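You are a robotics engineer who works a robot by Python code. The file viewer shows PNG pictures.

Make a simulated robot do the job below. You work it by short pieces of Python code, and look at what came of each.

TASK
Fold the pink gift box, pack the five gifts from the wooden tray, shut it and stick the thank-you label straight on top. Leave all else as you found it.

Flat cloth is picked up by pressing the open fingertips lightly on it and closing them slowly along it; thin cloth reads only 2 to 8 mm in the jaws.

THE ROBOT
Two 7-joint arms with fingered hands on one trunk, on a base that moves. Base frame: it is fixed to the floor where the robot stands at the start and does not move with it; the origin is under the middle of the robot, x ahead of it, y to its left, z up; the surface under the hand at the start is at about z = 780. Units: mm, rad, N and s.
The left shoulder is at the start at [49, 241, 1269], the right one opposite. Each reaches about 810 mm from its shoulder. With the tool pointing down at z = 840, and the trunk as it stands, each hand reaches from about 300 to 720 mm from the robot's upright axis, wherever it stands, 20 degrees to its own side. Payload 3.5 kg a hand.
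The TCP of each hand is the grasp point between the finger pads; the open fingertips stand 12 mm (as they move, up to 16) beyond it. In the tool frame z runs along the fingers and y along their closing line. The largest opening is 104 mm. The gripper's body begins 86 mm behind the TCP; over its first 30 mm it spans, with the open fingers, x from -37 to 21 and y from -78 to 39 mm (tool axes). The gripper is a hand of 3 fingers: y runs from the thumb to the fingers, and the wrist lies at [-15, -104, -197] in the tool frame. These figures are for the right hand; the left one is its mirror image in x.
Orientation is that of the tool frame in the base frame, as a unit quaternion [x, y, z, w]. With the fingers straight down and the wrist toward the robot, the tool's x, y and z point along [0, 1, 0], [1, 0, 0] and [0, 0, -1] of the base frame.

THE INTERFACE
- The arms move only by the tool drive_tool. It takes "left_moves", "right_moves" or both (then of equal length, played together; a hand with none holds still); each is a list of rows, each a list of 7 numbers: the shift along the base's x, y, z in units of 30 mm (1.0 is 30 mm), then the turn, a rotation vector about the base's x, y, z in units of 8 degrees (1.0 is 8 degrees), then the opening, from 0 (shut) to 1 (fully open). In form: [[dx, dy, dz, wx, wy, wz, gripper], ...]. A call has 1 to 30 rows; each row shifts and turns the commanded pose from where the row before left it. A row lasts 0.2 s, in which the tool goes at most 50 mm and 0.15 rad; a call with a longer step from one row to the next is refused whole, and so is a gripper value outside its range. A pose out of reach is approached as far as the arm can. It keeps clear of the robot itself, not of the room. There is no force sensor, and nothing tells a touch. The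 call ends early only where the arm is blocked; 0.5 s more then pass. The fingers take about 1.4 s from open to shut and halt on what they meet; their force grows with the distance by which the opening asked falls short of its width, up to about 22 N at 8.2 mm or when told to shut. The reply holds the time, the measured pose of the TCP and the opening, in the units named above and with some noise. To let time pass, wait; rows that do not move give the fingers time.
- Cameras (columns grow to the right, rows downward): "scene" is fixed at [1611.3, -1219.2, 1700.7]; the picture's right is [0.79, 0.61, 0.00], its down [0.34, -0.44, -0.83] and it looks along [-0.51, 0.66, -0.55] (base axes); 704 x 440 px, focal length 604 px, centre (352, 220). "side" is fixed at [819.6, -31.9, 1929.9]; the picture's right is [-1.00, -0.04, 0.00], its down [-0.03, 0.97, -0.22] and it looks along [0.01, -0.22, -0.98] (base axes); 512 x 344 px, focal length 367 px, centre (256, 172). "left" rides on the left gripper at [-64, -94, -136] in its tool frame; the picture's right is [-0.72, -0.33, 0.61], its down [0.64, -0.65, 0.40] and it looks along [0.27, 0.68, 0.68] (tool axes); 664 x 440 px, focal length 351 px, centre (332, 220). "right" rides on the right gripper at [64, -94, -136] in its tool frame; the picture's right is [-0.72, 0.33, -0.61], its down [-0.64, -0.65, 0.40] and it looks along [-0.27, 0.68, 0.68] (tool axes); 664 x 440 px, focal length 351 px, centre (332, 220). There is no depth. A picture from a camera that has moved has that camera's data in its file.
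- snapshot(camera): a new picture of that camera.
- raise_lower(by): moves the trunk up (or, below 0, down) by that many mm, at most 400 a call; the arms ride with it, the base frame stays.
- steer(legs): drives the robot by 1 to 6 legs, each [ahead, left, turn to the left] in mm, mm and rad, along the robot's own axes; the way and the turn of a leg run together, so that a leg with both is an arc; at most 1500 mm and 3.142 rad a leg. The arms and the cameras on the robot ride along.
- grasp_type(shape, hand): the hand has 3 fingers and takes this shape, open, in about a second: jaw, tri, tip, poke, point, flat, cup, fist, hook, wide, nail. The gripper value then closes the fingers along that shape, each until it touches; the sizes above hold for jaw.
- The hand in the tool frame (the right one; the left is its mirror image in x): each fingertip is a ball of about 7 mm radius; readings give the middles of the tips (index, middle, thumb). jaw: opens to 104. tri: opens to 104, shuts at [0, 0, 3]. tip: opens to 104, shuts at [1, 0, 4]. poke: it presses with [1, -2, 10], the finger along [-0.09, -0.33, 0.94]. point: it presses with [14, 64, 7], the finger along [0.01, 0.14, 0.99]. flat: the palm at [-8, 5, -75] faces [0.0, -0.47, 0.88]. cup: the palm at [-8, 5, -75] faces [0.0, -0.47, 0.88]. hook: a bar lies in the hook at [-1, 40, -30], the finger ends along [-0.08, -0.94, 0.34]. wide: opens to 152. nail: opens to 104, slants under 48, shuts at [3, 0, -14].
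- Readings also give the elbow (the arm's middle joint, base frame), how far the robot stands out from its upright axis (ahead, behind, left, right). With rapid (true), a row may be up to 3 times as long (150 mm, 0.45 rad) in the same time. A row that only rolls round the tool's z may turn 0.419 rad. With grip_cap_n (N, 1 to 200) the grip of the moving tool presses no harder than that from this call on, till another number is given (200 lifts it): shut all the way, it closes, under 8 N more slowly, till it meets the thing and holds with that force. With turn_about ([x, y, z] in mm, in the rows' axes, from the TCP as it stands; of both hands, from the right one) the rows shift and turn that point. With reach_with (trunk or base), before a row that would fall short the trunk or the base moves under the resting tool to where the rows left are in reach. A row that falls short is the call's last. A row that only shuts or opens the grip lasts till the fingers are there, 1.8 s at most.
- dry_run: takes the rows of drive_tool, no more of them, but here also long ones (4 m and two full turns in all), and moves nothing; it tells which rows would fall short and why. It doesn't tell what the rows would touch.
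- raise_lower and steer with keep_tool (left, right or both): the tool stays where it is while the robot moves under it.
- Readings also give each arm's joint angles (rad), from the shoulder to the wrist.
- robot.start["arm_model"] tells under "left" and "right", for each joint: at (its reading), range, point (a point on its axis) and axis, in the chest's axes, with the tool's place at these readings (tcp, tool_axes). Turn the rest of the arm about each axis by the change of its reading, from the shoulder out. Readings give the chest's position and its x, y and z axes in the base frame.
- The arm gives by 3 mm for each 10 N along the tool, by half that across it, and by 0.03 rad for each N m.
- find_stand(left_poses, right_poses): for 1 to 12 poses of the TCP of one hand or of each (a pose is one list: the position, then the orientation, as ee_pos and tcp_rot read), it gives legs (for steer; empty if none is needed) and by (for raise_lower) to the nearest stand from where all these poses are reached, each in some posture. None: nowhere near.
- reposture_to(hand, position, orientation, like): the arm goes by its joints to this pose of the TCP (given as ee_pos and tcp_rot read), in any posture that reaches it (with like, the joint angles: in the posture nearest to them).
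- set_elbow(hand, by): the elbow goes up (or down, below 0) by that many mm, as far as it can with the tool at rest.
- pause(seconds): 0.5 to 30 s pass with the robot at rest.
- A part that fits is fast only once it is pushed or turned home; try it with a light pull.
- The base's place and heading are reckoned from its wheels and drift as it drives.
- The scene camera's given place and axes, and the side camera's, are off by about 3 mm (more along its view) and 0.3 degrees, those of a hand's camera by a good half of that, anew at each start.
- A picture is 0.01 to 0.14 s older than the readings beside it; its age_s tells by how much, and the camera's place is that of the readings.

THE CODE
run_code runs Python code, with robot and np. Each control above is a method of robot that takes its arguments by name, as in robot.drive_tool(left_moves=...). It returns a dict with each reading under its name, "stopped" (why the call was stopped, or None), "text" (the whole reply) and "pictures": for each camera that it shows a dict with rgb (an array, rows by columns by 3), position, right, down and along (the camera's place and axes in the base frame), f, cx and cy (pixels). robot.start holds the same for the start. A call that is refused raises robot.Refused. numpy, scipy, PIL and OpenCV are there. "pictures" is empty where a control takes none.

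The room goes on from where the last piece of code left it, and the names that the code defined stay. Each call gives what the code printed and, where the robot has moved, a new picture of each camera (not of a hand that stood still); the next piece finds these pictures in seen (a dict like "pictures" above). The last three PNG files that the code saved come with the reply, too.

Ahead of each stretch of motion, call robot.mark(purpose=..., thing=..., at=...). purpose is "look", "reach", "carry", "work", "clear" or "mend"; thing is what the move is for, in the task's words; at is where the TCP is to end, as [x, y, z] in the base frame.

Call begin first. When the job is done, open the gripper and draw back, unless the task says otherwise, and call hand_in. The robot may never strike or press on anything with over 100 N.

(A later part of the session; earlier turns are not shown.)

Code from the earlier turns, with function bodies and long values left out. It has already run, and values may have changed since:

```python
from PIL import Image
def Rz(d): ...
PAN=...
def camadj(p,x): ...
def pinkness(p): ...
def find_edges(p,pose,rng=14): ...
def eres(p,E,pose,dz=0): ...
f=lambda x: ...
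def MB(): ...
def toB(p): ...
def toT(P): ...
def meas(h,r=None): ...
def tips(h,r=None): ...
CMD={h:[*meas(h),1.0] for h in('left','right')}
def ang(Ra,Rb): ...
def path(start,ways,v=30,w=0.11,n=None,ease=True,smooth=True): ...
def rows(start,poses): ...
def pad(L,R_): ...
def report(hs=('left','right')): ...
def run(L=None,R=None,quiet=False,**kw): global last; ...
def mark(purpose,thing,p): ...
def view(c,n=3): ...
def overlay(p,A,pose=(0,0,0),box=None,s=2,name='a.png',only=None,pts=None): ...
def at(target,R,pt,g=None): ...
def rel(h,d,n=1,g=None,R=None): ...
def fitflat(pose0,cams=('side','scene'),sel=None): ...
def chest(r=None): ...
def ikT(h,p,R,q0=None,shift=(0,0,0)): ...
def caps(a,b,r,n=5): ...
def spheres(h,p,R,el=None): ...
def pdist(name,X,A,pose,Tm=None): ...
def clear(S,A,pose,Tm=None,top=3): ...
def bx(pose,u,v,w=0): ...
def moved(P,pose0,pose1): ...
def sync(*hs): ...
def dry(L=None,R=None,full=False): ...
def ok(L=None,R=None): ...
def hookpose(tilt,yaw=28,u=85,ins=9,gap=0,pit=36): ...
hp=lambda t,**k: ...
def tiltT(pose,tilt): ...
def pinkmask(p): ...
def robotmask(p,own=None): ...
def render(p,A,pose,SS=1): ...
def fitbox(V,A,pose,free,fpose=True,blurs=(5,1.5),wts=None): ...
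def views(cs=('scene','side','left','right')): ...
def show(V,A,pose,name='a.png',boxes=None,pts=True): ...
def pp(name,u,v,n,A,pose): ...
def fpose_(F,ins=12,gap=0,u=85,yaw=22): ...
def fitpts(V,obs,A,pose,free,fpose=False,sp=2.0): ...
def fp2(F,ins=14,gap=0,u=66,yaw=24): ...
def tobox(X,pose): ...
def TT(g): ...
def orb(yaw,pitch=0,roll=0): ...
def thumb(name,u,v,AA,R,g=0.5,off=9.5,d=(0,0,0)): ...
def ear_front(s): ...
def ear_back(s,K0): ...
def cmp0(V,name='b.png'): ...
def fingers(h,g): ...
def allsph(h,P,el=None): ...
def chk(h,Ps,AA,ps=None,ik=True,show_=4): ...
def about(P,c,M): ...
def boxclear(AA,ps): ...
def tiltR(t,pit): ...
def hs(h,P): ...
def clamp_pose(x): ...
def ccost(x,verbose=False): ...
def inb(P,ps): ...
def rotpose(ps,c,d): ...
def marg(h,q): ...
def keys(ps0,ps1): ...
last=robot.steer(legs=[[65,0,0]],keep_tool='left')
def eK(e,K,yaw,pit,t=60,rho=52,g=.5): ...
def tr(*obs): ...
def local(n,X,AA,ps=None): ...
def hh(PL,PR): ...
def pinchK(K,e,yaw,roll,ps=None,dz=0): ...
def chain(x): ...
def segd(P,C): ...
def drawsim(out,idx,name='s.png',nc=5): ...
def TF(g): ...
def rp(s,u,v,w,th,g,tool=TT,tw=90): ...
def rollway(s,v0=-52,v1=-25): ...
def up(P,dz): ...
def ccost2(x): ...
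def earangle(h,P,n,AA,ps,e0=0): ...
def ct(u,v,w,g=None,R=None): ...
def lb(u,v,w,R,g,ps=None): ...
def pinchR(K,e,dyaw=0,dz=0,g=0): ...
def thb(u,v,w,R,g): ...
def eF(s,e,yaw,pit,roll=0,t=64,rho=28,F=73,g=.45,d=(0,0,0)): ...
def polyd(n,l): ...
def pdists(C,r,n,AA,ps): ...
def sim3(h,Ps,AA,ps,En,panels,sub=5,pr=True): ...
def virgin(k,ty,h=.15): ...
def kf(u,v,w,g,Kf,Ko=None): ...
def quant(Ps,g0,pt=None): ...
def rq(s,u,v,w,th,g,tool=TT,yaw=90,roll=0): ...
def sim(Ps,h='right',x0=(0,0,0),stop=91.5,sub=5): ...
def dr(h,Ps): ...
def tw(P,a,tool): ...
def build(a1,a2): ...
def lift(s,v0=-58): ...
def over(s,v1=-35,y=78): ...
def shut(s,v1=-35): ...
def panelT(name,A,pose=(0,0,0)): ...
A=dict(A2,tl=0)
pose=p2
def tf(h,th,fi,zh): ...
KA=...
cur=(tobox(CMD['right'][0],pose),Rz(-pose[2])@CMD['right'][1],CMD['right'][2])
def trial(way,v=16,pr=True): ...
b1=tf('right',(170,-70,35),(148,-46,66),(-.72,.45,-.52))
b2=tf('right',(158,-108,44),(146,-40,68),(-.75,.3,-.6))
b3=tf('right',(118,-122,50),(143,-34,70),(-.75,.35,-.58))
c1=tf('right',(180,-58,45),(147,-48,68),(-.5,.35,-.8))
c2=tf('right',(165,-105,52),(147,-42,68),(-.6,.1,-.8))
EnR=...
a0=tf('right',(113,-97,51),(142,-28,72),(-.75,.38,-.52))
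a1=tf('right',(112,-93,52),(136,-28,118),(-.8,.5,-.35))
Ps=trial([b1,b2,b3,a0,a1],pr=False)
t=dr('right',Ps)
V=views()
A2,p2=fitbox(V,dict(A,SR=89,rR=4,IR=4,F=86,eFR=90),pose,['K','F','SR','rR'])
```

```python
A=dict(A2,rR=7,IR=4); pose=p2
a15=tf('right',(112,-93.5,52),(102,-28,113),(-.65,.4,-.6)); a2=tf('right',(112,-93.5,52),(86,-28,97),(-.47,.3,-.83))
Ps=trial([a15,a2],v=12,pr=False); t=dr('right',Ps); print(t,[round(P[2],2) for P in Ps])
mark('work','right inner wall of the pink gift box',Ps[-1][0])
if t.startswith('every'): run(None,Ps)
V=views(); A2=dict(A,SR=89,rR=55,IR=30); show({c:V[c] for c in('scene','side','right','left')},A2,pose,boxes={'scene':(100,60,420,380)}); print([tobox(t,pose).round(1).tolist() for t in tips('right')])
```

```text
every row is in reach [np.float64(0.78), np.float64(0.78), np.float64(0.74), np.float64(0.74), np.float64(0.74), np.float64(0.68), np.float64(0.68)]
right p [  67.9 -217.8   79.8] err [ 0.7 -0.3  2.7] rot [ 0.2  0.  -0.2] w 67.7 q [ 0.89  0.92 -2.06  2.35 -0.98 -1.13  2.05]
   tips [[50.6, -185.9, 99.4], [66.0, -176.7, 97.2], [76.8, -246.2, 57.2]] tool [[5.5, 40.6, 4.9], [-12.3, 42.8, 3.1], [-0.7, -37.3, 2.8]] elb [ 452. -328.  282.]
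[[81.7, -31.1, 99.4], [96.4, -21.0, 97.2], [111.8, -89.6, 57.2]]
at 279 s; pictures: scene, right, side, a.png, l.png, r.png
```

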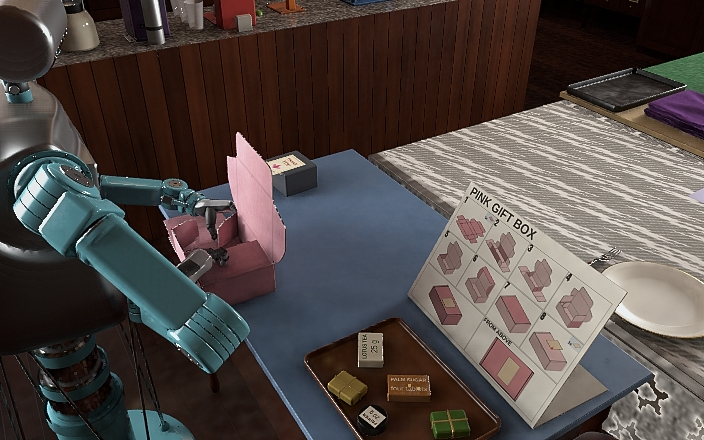

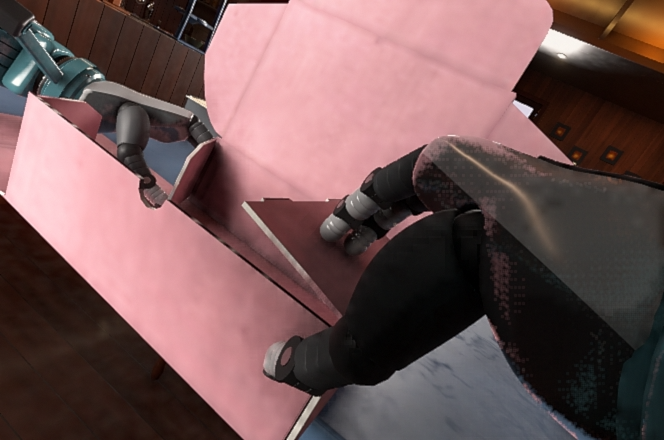

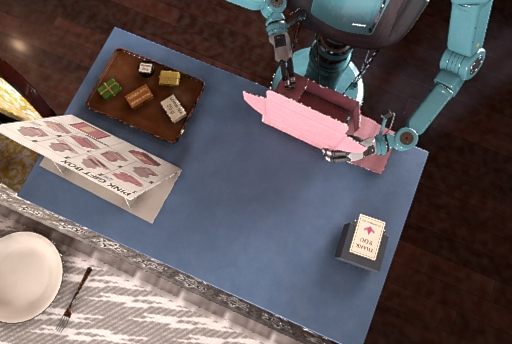

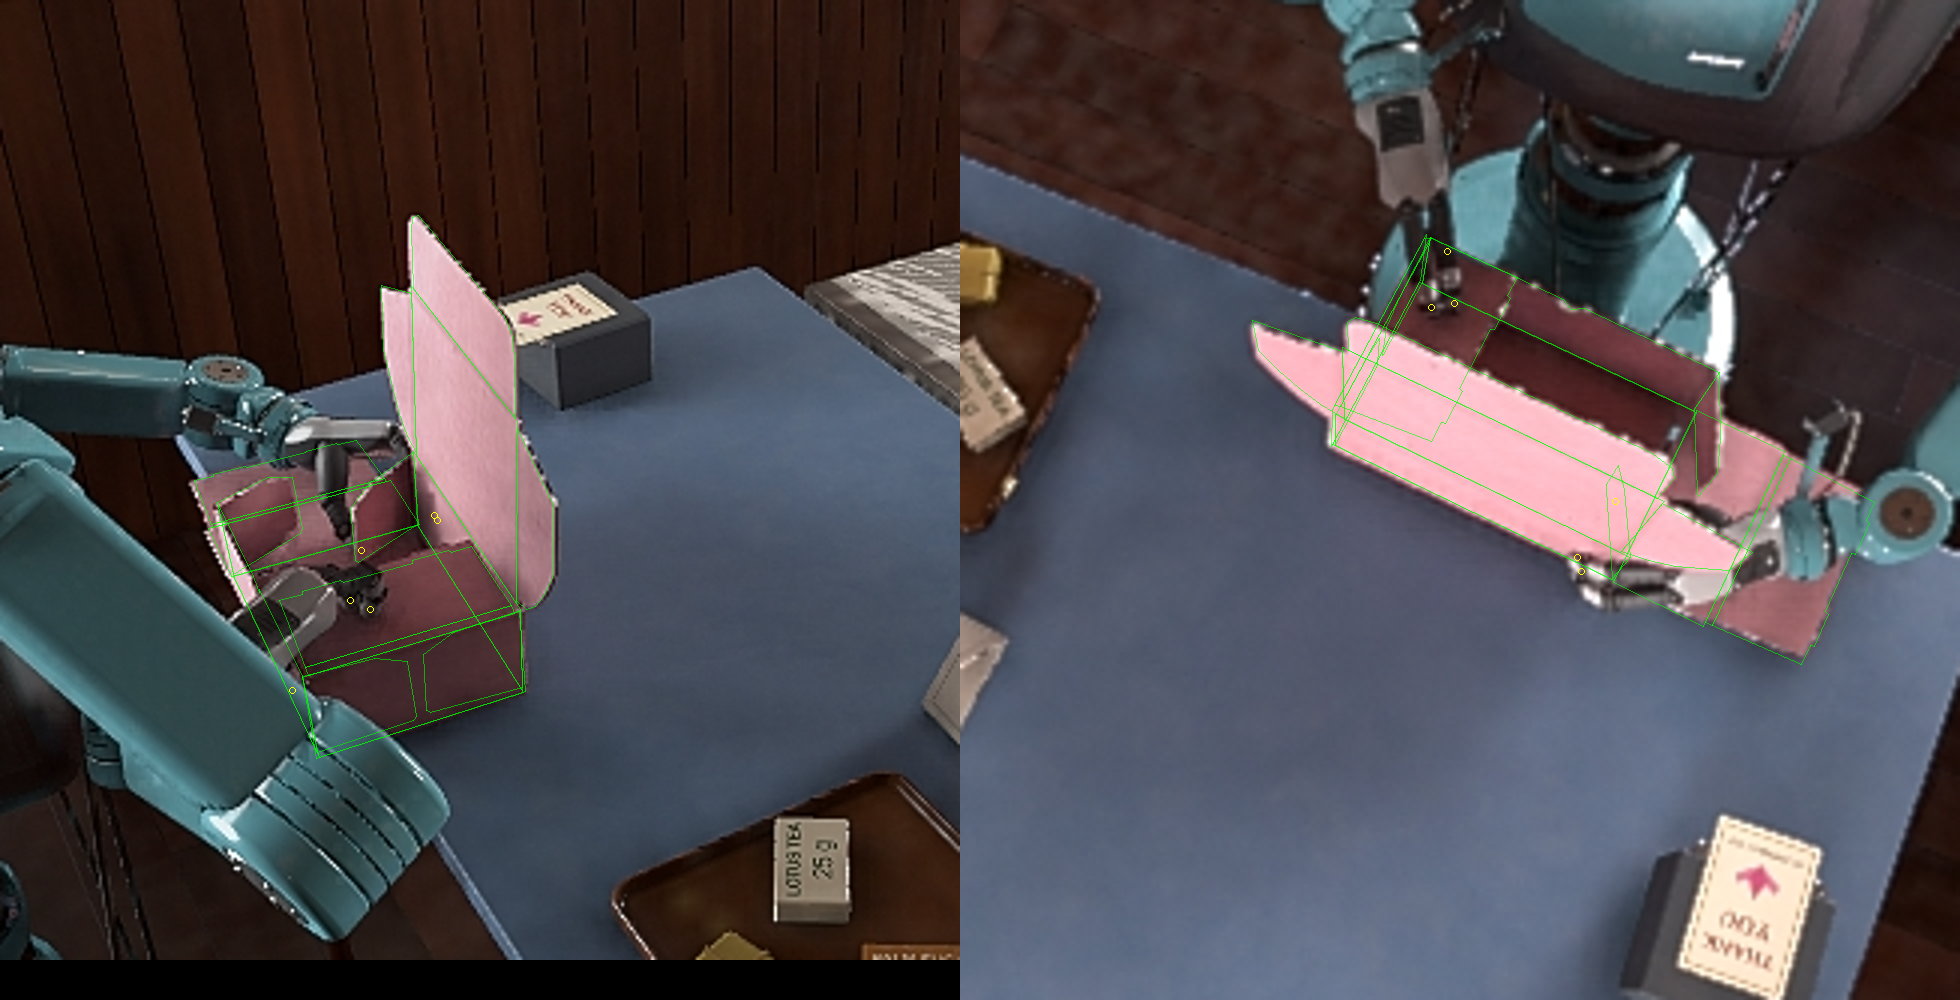

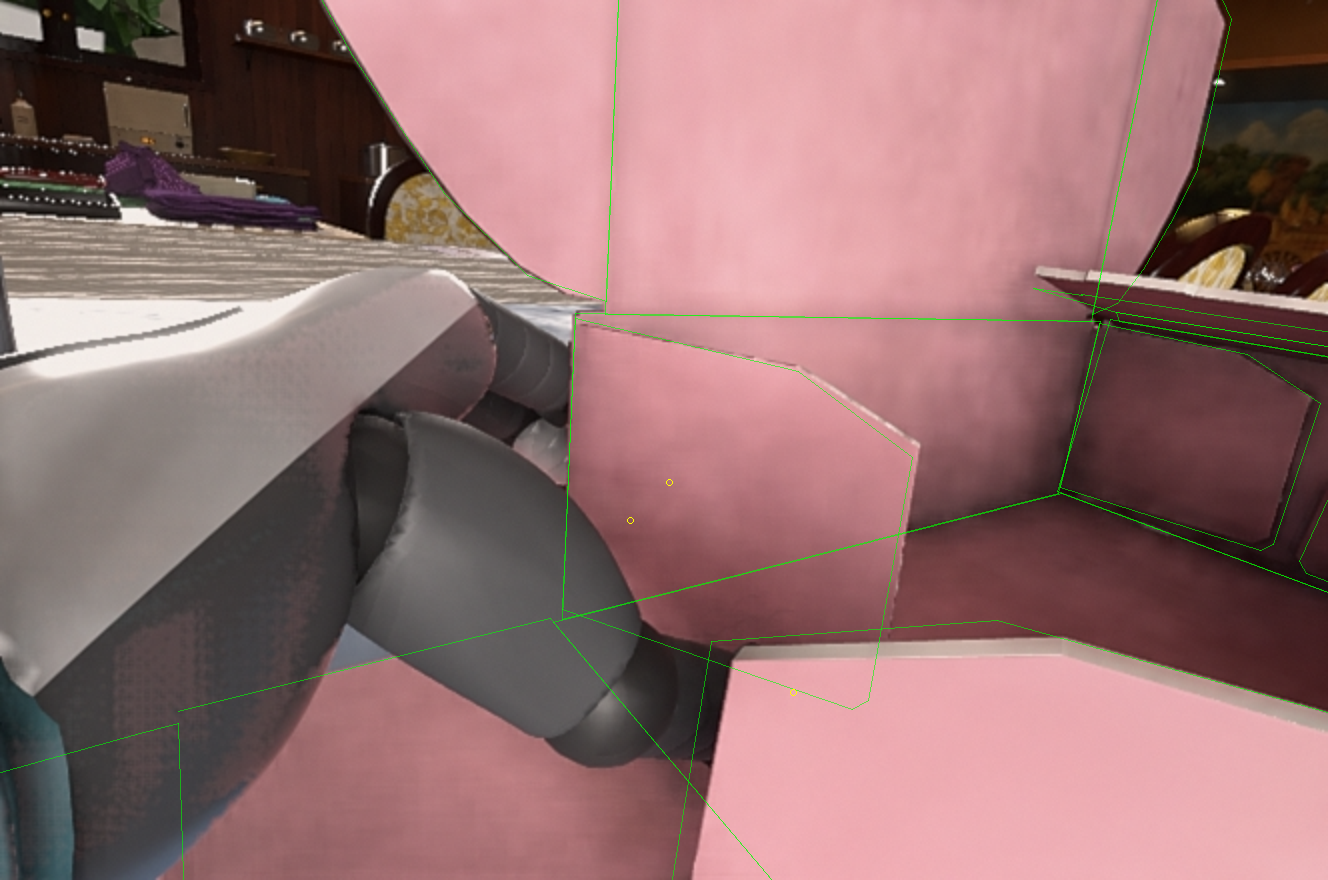

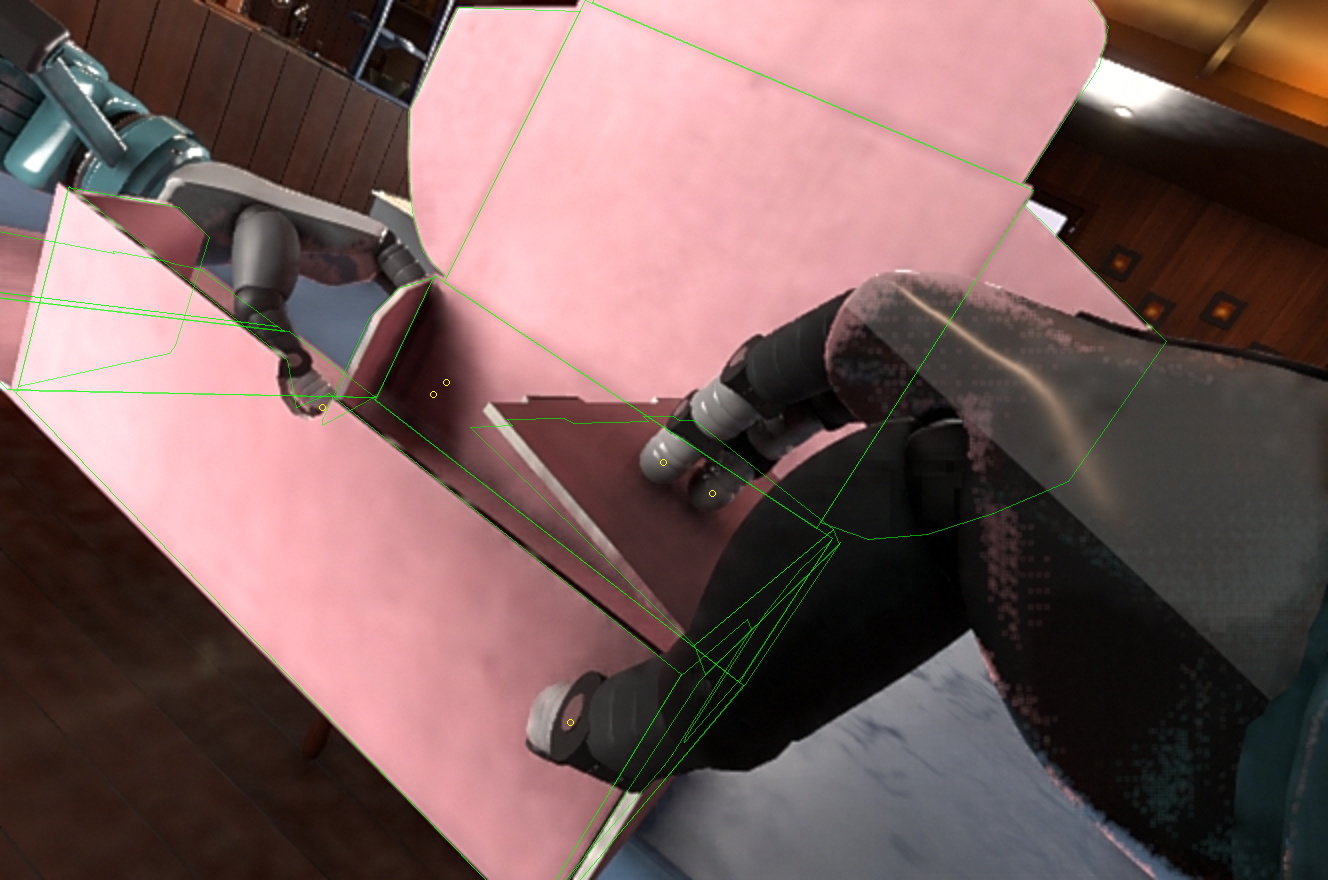

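```python
import inspect
V=views(); 
for c in V: Image.fromarray(V[c]['rgb']).save(c+'_raw.png')
show(V,dict(A,rR=40,IR=40),pose,boxes={'scene':(100,60,420,380)})
print(KA.keys())
for k in KA:
    P=KA[k]; print(k,np.round(P[0]),np.round(P[0]+P[1]@TT(P[2])),np.round(P[0]+P[1]@TF(P[2])),np.round(P[1][:,2],2),round(P[2],2))
print([np.round(tobox(t,pose)) for t in tips('right')],[np.round(tobox(t,pose)) for t in tips('left')])
for n in PAN: print(n,PAN[n][:3])
```

```text
dict_keys(['a00', 'a0', 'a1', 'a15', 'a2', 'a3', 'a4', 'sh'])
a00 [154. -85.  50.] [ 122. -125.   48.] [182. -42.  45.] [-0.7   0.51 -0.5 ] 0.84
a0 [129. -63.  62.] [114. -99.  50.] [139. -24.  69.] [-0.8   0.4  -0.45] 0.64
a1 [125. -62.  86.] [112. -94.  52.] [135. -26. 116.] [-0.78  0.55 -0.29] 0.78
a15 [108. -62.  84.] [112. -93.  52.] [101. -26. 110.] [-0.67  0.43 -0.6 ] 0.72
a2 [ 98. -61.  75.] [112. -93.  52.] [ 84. -26.  92.] [-0.46  0.31 -0.83] 0.65
a3 [114. -60.  76.] [144. -90.  54.] [ 83. -28.  91.] [-0.41  0.15 -0.9 ] 0.77
a4 [110. -38.  74.] [138. -45.  55.] [ 80. -30.  87.] [-0.49  0.   -0.87] 0.51
sh [113. -33.  58.] [137. -35.  53.] [ 89. -29.  55.] [-0.07  0.   -1.  ] 0.32
[array([ 82., -31.,  99.]), array([ 96., -21.,  97.]), array([112., -90.,  57.])] [array([-91.,  88.,  32.]), array([-100.,   93.,   20.]), array([-101.,   24.,   11.])]
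base (None, None, None)
F ('base', (0, -81.5), (-1, 0))
K ('base', (0, 81.5), (1, 0))
lid ('K', (0, 160), (1, 0))
tuck ('lid', (0, 320), (1, 0))
eFR ('F', (125.5, 0), (0, -1))
eKR ('K', (125.5, 0), (0, -1))
SR ('base', (128, 0), (0, -1))
rR ('SR', (207.5, 0), (0, -1))
IR ('rR', (214, 0), (0, -1))
dR ('lid', (117.5, 0), (0, -1))
eFL ('F', (-125.5, 0), (0, 1))
eKL ('K', (-125.5, 0), (0, 1))
SL ('base', (-128, 0), (0, 1))
rL ('SL', (-207.5, 0), (0, 1))
IL ('rL', (-214, 0), (0, 1))
dL ('lid', (-117.5, 0), (0, 1))
at 279 s; pictures: a.png, l.png, r.png
```

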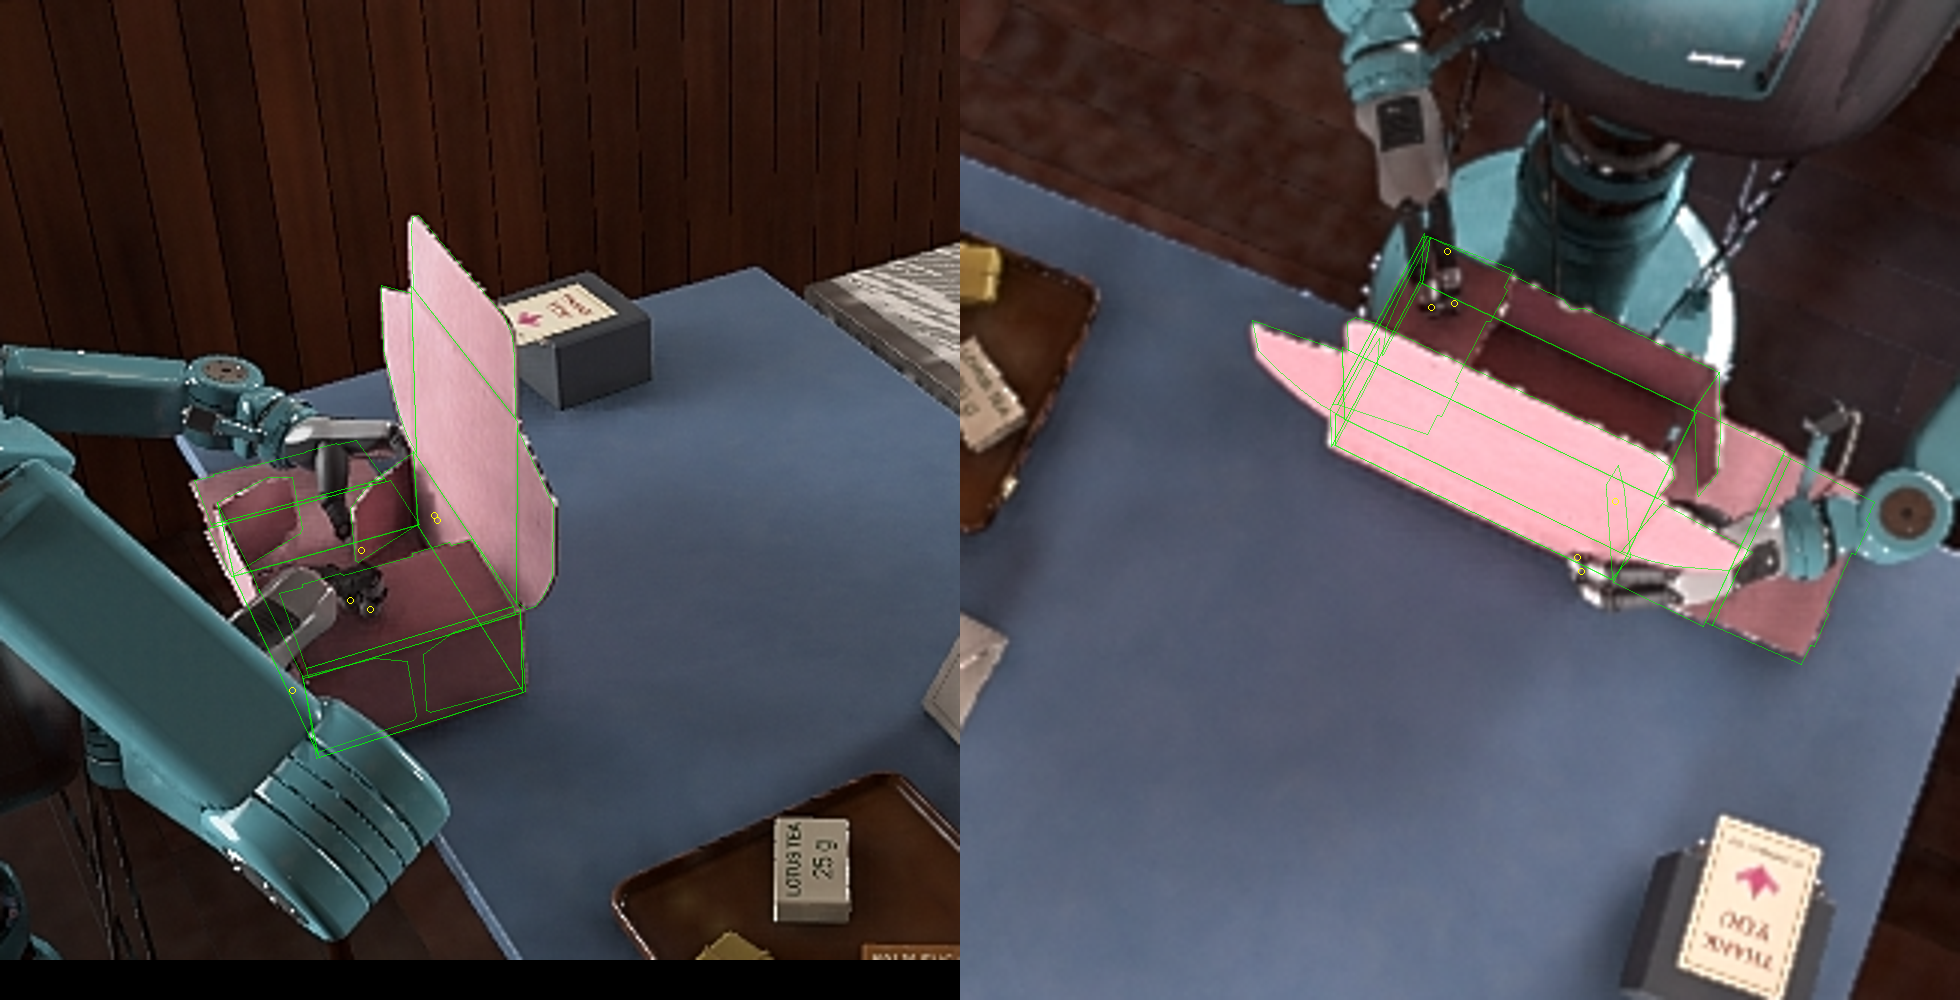

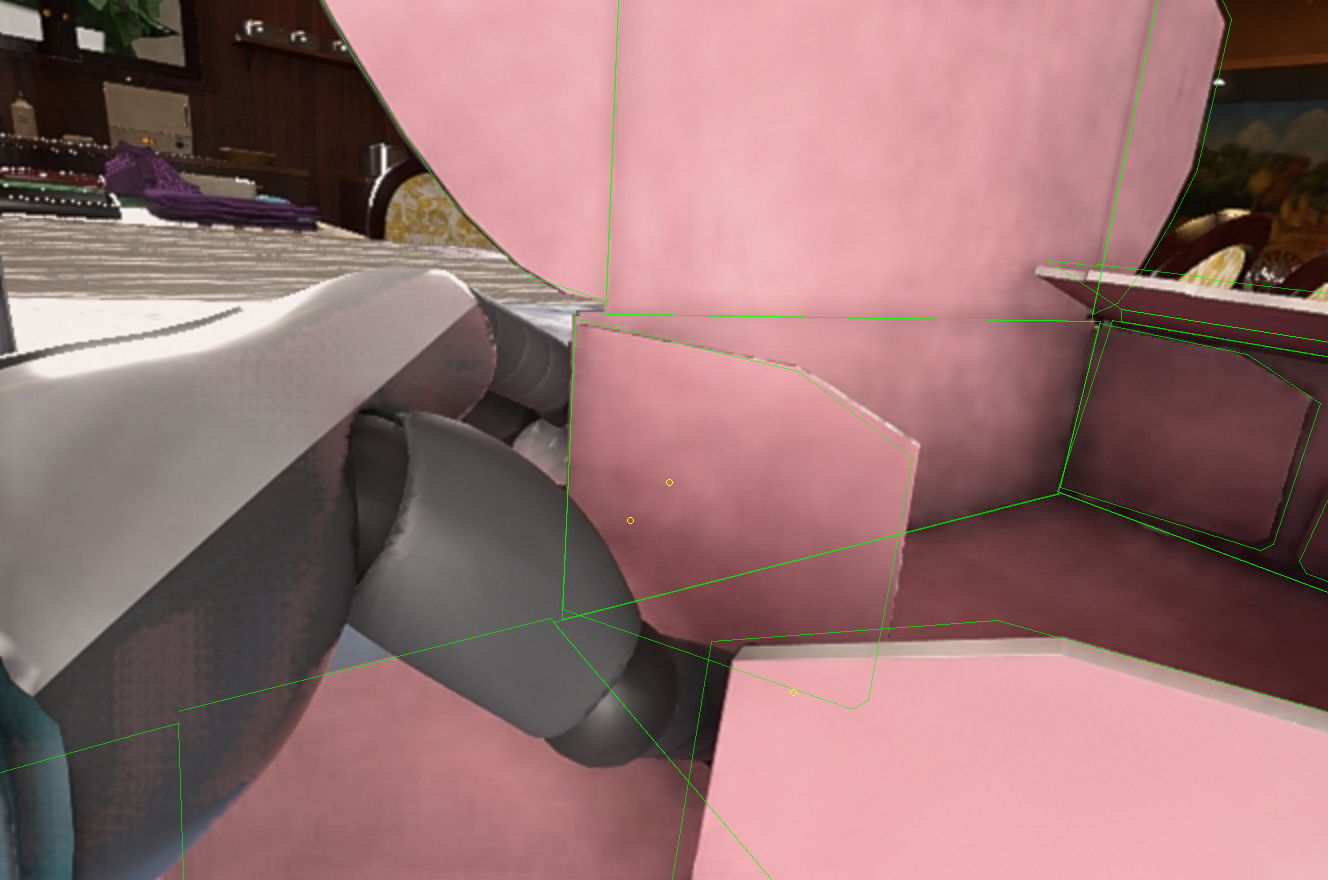

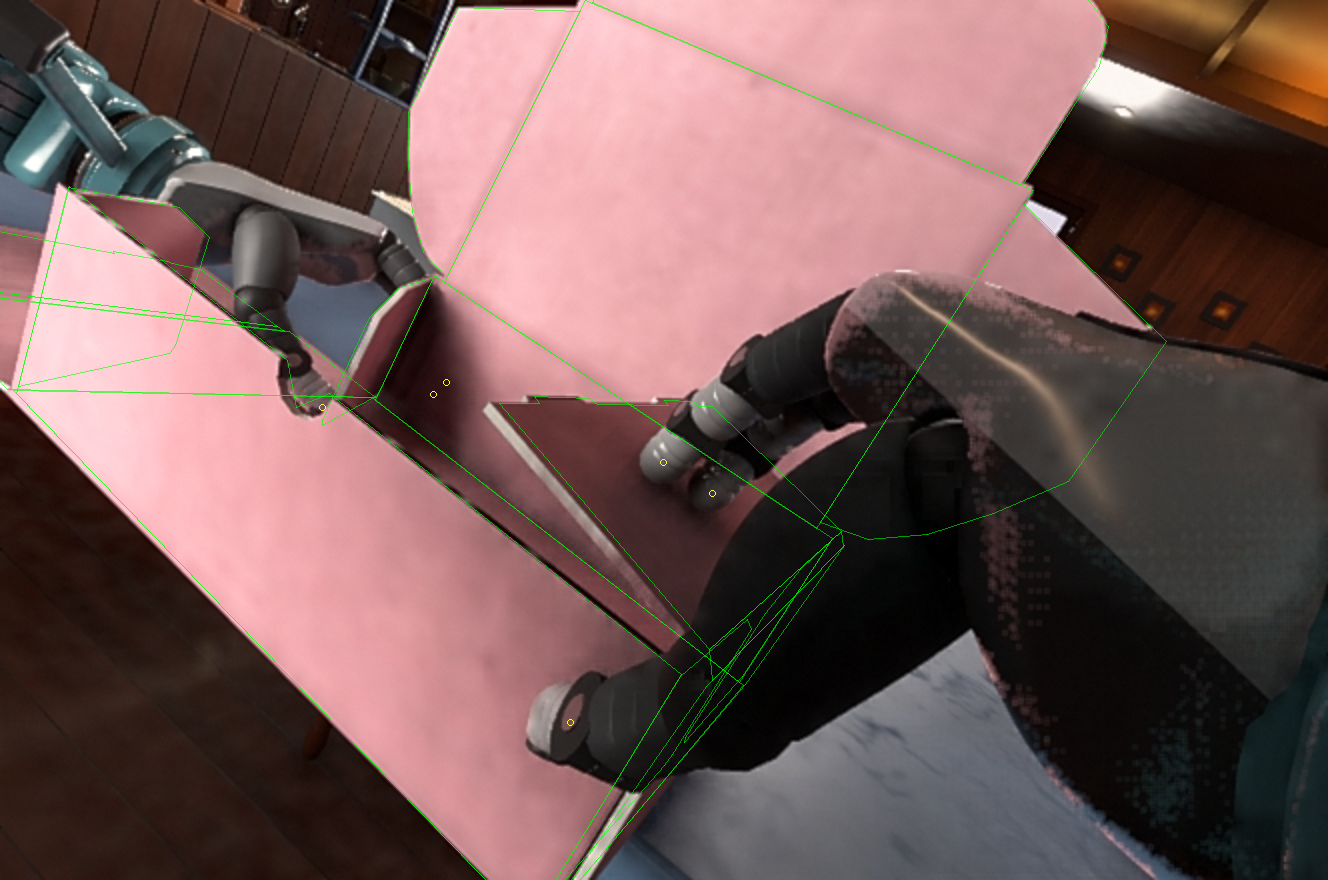

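```python
cur=CMD['right']; 
cb=(tobox(cur[0],pose),Rz(-pose[2])@cur[1],cur[2]); print(np.round(cb[0]+cb[1]@TT(cb[2])),np.round(cb[0]+cb[1]@TF(cb[2])),np.round(cb[1][:,2],2))
b1=tf('right',(124,-93,54),(81,-27,90),(-.45,.25,-.86))
way=[b1,KA['a3'],KA['a4']]
Ps=trial(way,v=14)
AA=dict(A,rR=45,IR=45,SR=89)
chk('right',Ps,AA,show_=8)
for P in Ps: print(np.round(tobox(P[0]+P[1]@TT(P[2]),pose)),np.round(tobox(P[0]+P[1]@TF(P[2]),pose)),round(P[2],2))
print(PAN['IR'][3],PAN['eFR'][3],PAN['SR'][3])
for P in shut(1): print(np.round(P[0]+P[1]@TT(P[2])),np.round(P[0]+P[1]@TF(P[2])))
```

```text
[112. -94.  51.] [ 87. -26.  96.] [-0.49  0.35 -0.8 ]
9 [(0, -1.5, 1.7), (0, -1.2, 1.3), (0, -1.2, 0.9), (0, -1.5, 0.6), (0, -1.9, 0.9)]
    every row is in reach
 chk right 9 ikerr 0 [('fing', 'IR', -8, '@8'), ('thumb', 'SR', -1, '@2'), ('thumb', 'F', 1, '@1'), ('thumb', 'rR', 13, '@7'), ('thenar', 'SR', 27, '@0'), ('thenar', 'rR', 27, '@1')]
[117. -94.  52.] [ 84. -25.  92.] 0.68
[123. -93.  54.] [ 83. -25.  89.] 0.68
[134. -92.  54.] [ 83. -26.  90.] 0.73
[142. -89.  55.] [ 85. -29.  90.] 0.73
[145. -84.  54.] [ 82. -32.  91.] 0.73
[144. -76.  54.] [ 81. -34.  90.] 0.67
[143. -67.  55.] [ 81. -34.  89.] 0.61
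[141. -56.  55.] [ 80. -33.  88.] 0.56
[138. -45.  55.] [ 80. -30.  87.] 0.51
[(214, -79.5), (290.3, -76.2), (290.3, -59), (293.3, -58), (293.3, -28.5), (290.3, -27.5), (290.3, 27.5), (293.3, 28.5), (293.3, 58), (290.3, 59), (290.3, 76.2), (214, 79.5)] [(125.5, -84.6), (200, -84.6), (203, -88), (203, -141.5), (179, -154.5), (125.5, -159)] [(128, -83.3), (207.5, -83.3), (207.5, 83.3), (128, 83.3)]
[137. -35.  56.] [ 70. -22.  91.]
[137. -35.  55.] [ 74. -26.  69.]
[137. -35.  53.] [ 89. -29.  55.]
[137. -35.  52.] [104. -30.  51.]
at 279 s; pictures: scene, side
```

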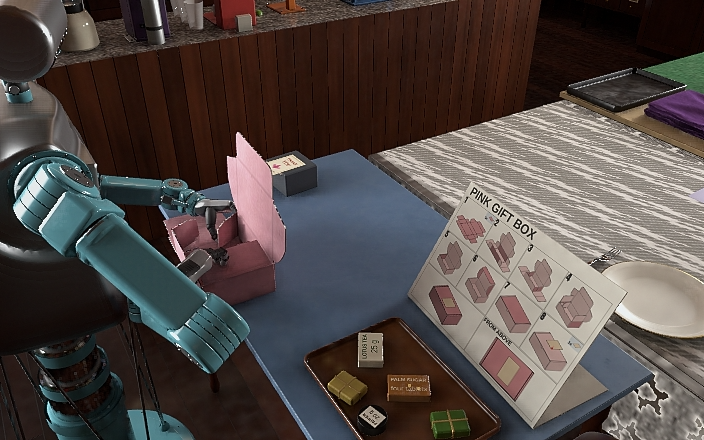

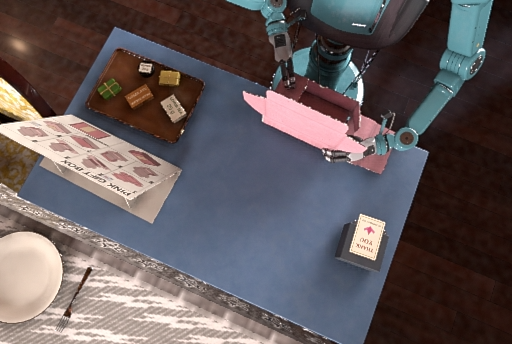

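```python
mark('work','right inner wall of the gift box',Ps[-1][0])
run(None,Ps)
print([np.round(tobox(t,pose)) for t in tips('right')])
V=views(); show(V,dict(A,rR=50,IR=50),pose,boxes={'scene':(100,60,420,380)})
```

```text
right p [  80.8 -194.7   74.8] err [2.2 0.3 0.5] rot [-0.3  0.1  0.2] w 49.3 q [ 0.74  1.07 -1.35  2.05 -1.    0.31  1.86]
   tips [[51.8, -192.4, 87.6], [53.6, -175.9, 85.9], [105.9, -203.1, 56.6]] tool [[5.6, 31.1, 3.3], [-10.9, 32.8, 4.3], [0.6, -32.0, 3.1]] elb [ 483. -357.  303.]
[array([ 83., -38.,  88.]), array([ 84., -21.,  86.]), array([138., -45.,  57.])]
at 281 s; pictures: scene, right, side, a.png, l.png, r.png
```

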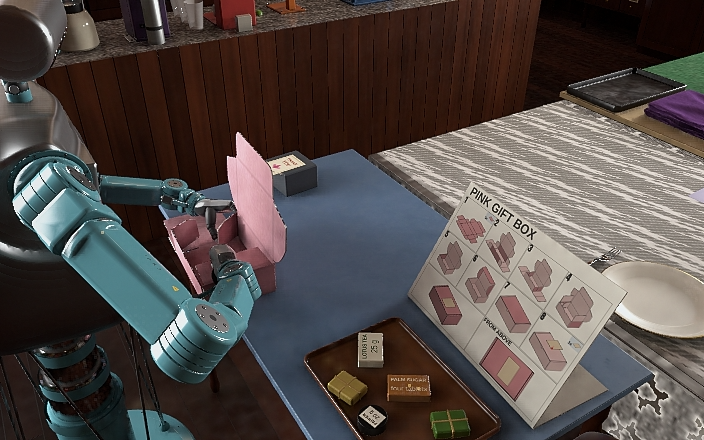

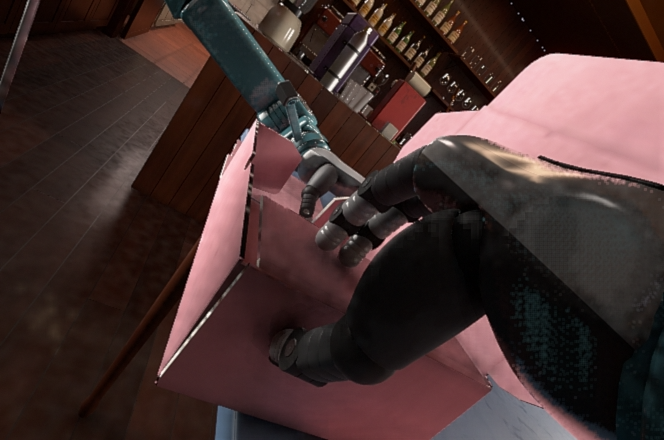

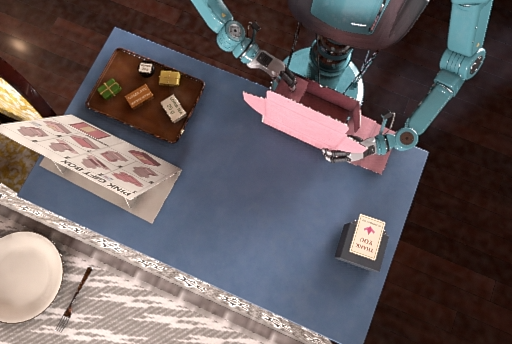

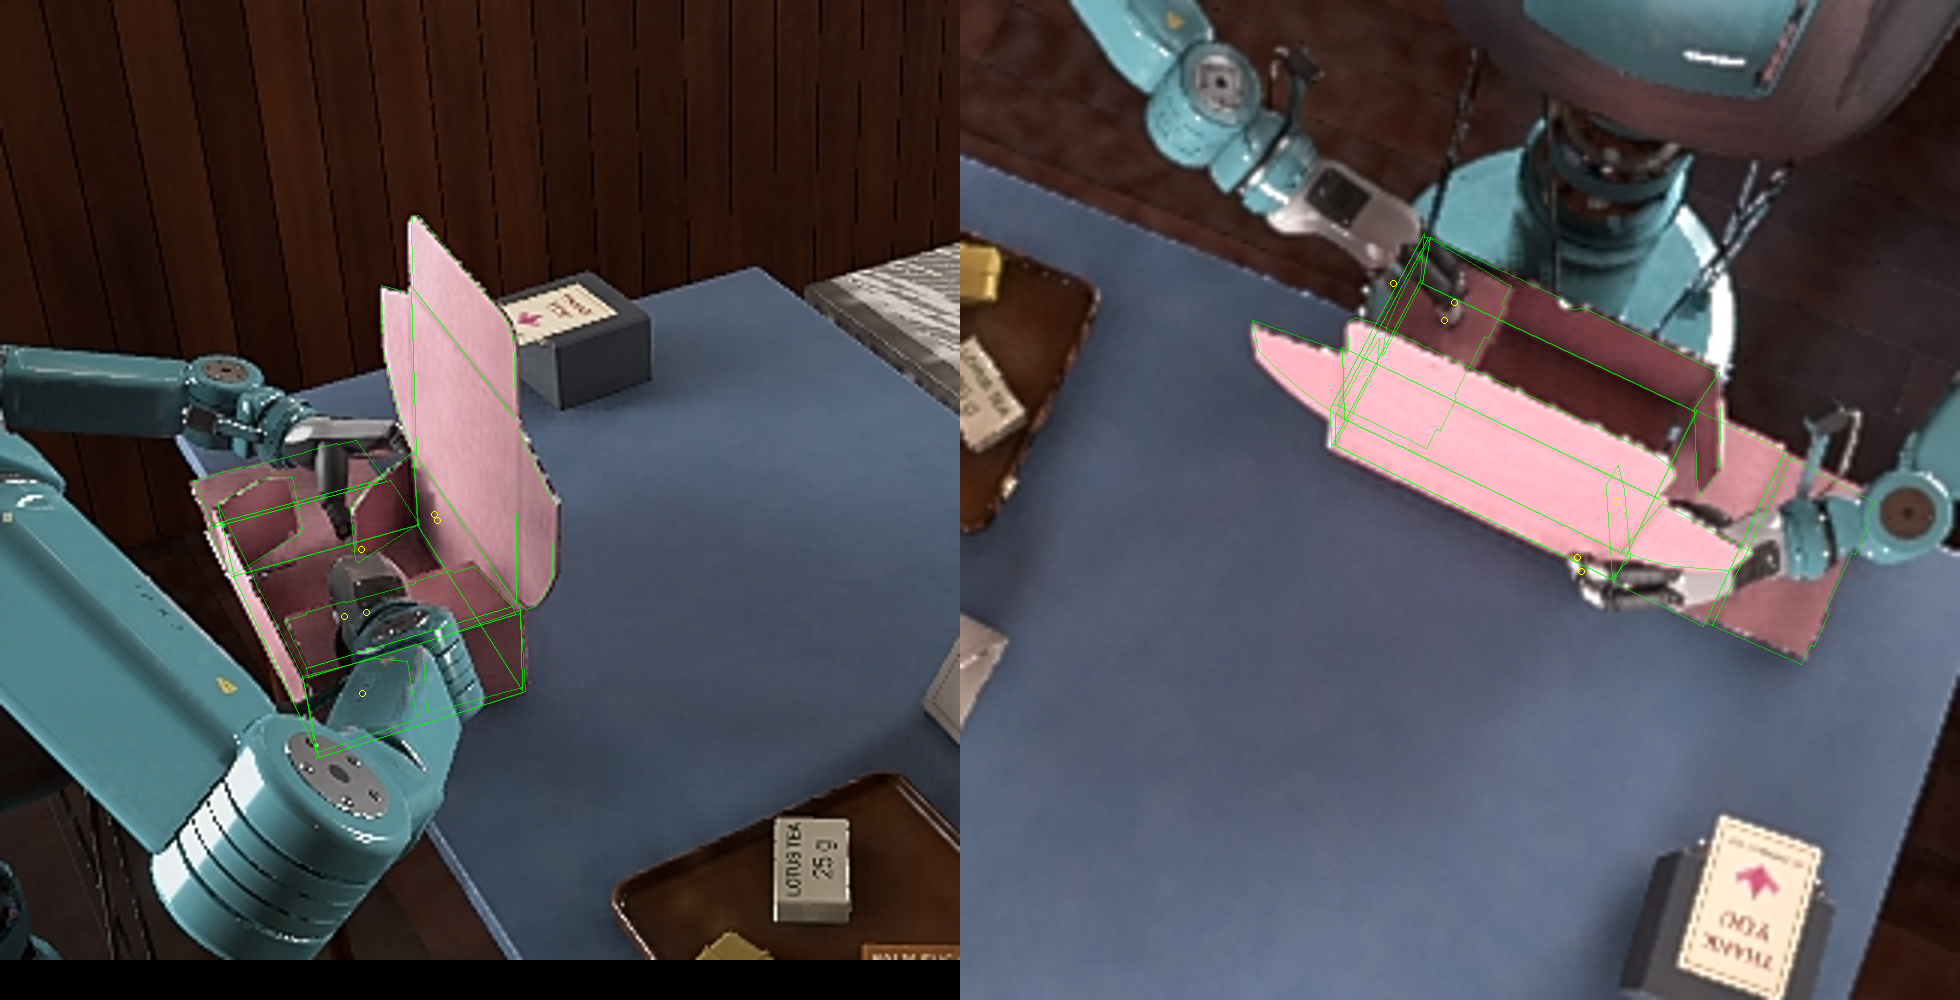

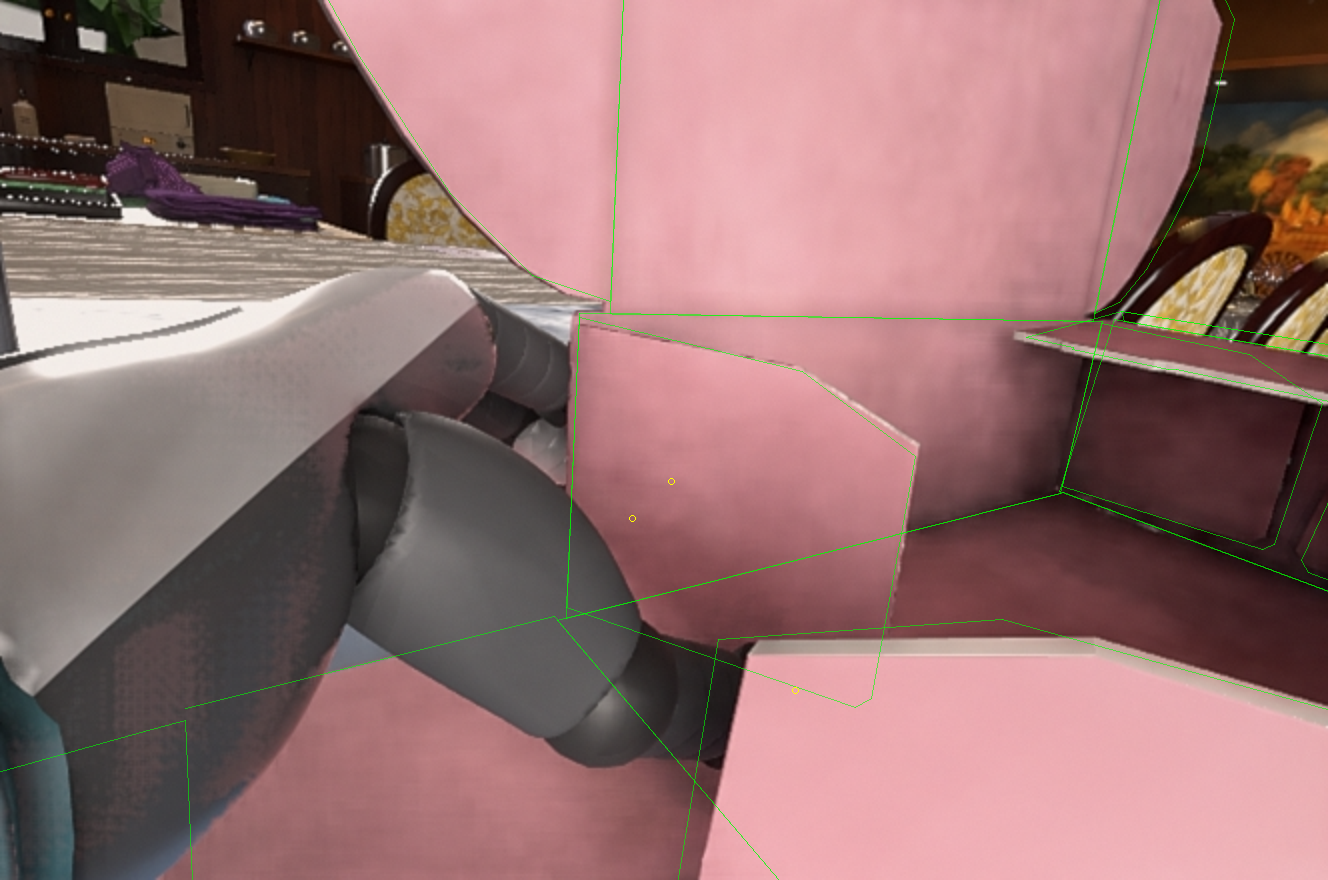

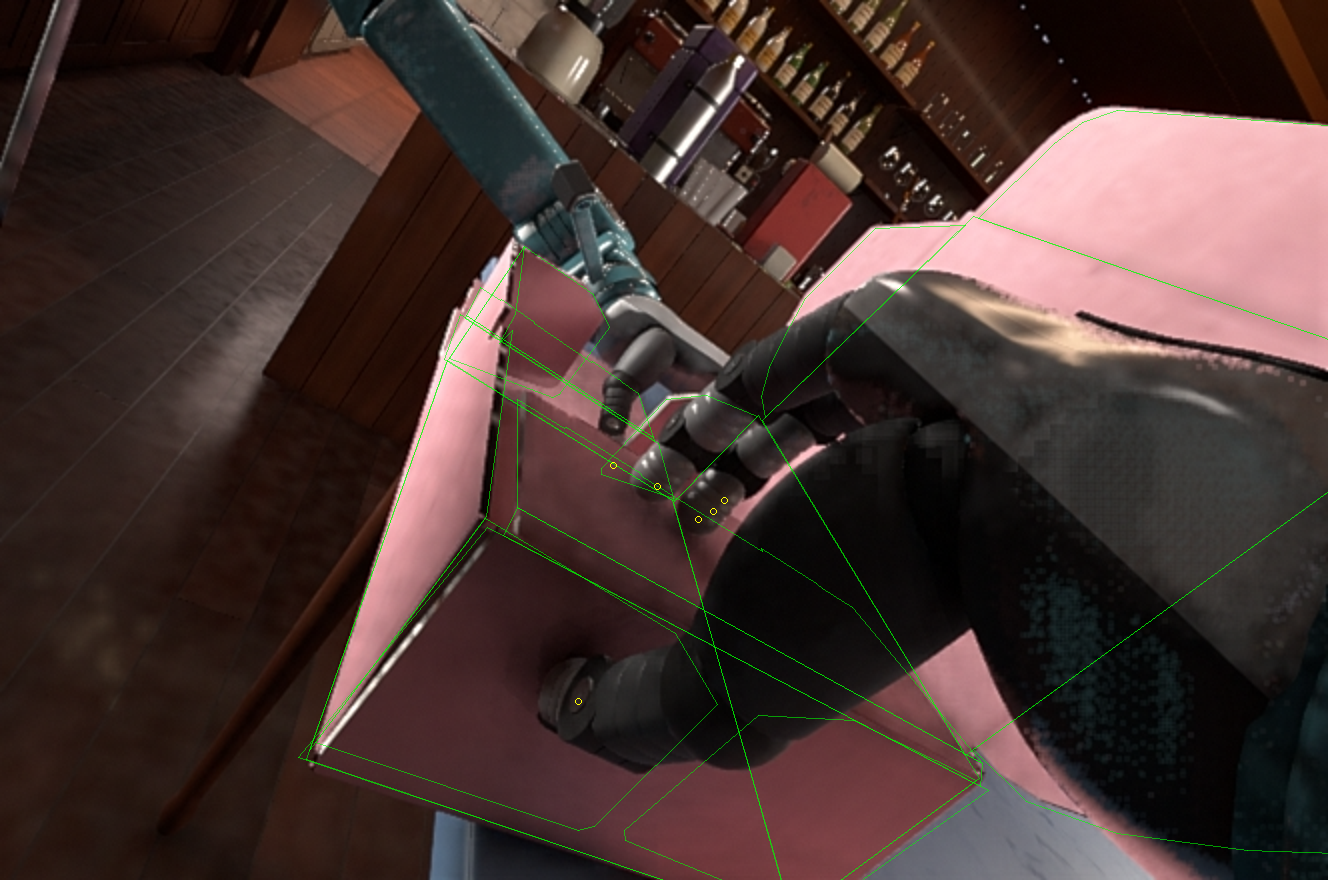

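```python
way=[tf('right',(137.5,-40,54),(80,-30,71),(-.3,0,-1)),tf('right',(137.5,-35,49),(87,-29,55),(-.1,0,-1)),tf('right',(137,-32,43),(100,-28,43),(0,0,-1)),tf('right',(136.5,-30,39),(112,-28,38),(0,0,-1))]
Ps=trial(way,v=10)
chk('right',Ps,dict(A,rR=90,IR=90,SR=90),show_=8)
for P in Ps: print(np.round(tobox(P[0]+P[1]@TT(P[2]),pose)),np.round(tobox(P[0]+P[1]@TF(P[2]),pose)),round(P[2],2))
print(hh(CMD['left'],Ps[-1]))
```

```text
6 [(0, -1.7, 2.2), (0, -0.7, 2.6), (0, -0.5, 2.5)]
    every row is in reach
 chk right 6 ikerr 0 [('thumb', 'SR', -4, '@5'), ('fing', 'IR', 0, '@5'), ('thumb', 'rR', 3, '@5'), ('palm', 'rR', 15, '@5'), ('thenar', 'rR', 20, '@5'), ('thenar', 'SR', 20, '@5'), ('palm', 'IR', 22, '@4'), ('fing', 'rR', 25, '@5')]
[139. -43.  55.] [ 78. -28.  81.] 0.51
[138. -41.  54.] [ 80. -28.  72.] 0.45
[137. -38.  52.] [ 82. -27.  63.] 0.4
[137. -35.  49.] [ 87. -27.  54.] 0.35
[137. -32.  44.] [ 98. -26.  44.] 0.24
[137. -30.  39.] [112. -26.  37.] 0.1
(182, np.str_('thumb'), np.str_('fing'))
at 281 s; pictures: scene, side
```

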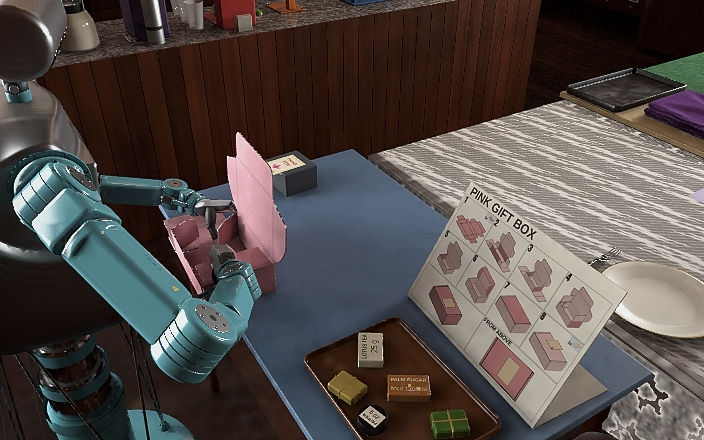

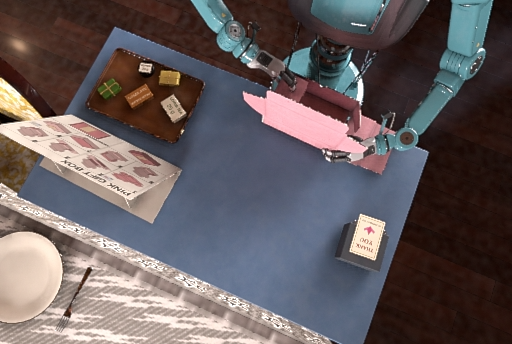

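```python
way=[tf('right',(137.5,-40,54),(80,-30,71),(-.3,0,-1)),tf('right',(137.5,-35,47),(87,-29,56),(-.1,0,-1)),tf('right',(137,-32,41),(100,-28,47),(0,0,-1)),tf('right',(136.5,-30,38),(112,-28,42),(0,0,-1))]
Ps=quant(path(CMD['right'],[inb(P,pose) for P in way],n=10,ease=False),CMD['right'][2])
chk('right',Ps,dict(A,rR=90,IR=90,SR=90),show_=4)
print([round(P[2],2) for P in Ps])
Ps=Ps+[(Ps[-1][0],Ps[-1][1],0.)]
mark('work','right inner wall of the gift box',Ps[-1][0])
run(None,Ps)
print(last['text'][:700])
print([np.round(tobox(t,pose)) for t in tips('right')])
V=views(); show(V,dict(A,rR=90,IR=90,SR=90),pose,boxes={'scene':(100,60,420,380)})
```

```text
chk right 10 ikerr 0 [('thumb', 'SR', -3, '@8'), ('fing', 'IR', 0, '@9'), ('thumb', 'rR', 8, '@3'), ('fing', 'rR', 14, '@9'), ('palm', 'rR', 16, '@9'), ('palm', 'IR', 18, '@8')]
[np.float64(0.51), np.float64(0.51), np.float64(0.46), np.float64(0.46), np.float64(0.42), np.float64(0.42), np.float64(0.33), np.float64(0.25), np.float64(0.18), np.float64(0.1)]
right p [  93.2 -185.4   44. ] err [-0.2  1.2  1. ] rot [-0.2  0.1 -0. ] w 28.1 q [ 1.21  0.96 -1.8   2.05 -1.81  0.4   2.72]
   tips [[74.1, -189.0, 43.9], [74.8, -172.3, 44.6], [108.3, -189.1, 40.9]] tool [[6.4, 18.1, 3.1], [-10.3, 20.0, 2.6], [1.4, -15.8, 0.6]] elb [ 463. -290.  340.]
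clock: 284.2
left_ee_pos: [602.9, -386.3, 799.0]
left_tcp_rot: [0.355, 0.797, 0.019, 0.488]
left_width: 50.7
left_shape: jaw
left_fingertips: [[-4.9, 31.9, 3.8], [10.7, 30.3, 3.3], [-10.5, -35.2, 2.2]]
left_joint angles: [0.192, 0.482, -0.401, 1.403, 2.065, -0.707, -0.852]
left_elbow: [239.3, -611.2, 950.0]
right_ee_pos: [768.1, -563.9, 824.5]
right_tcp_rot: [-0.495, 0.865, 0.069, -0.042]
right_width: 28.1
right_shape: jaw
right_fingertips: [[6.4, 18.1, 3.1], [-10.3, 20.0, 2.6], [1.4, -15.8, 0.6]]
right_joint angles: [1.206, 0.965, -1.796, 2.054, -1.813, 0.398, 2.724]
right_elbow: [1071.8, -798.6, 1121.0]
right joints allow a turn about the tool's z of: [0.175, 0.0]
trunk travel left (down, 
[array([105., -33.,  44.]), array([105., -16.,  45.]), array([139., -31.,  41.])]
at 284 s; pictures: scene, right, side, a.png, l.png, r.png
```

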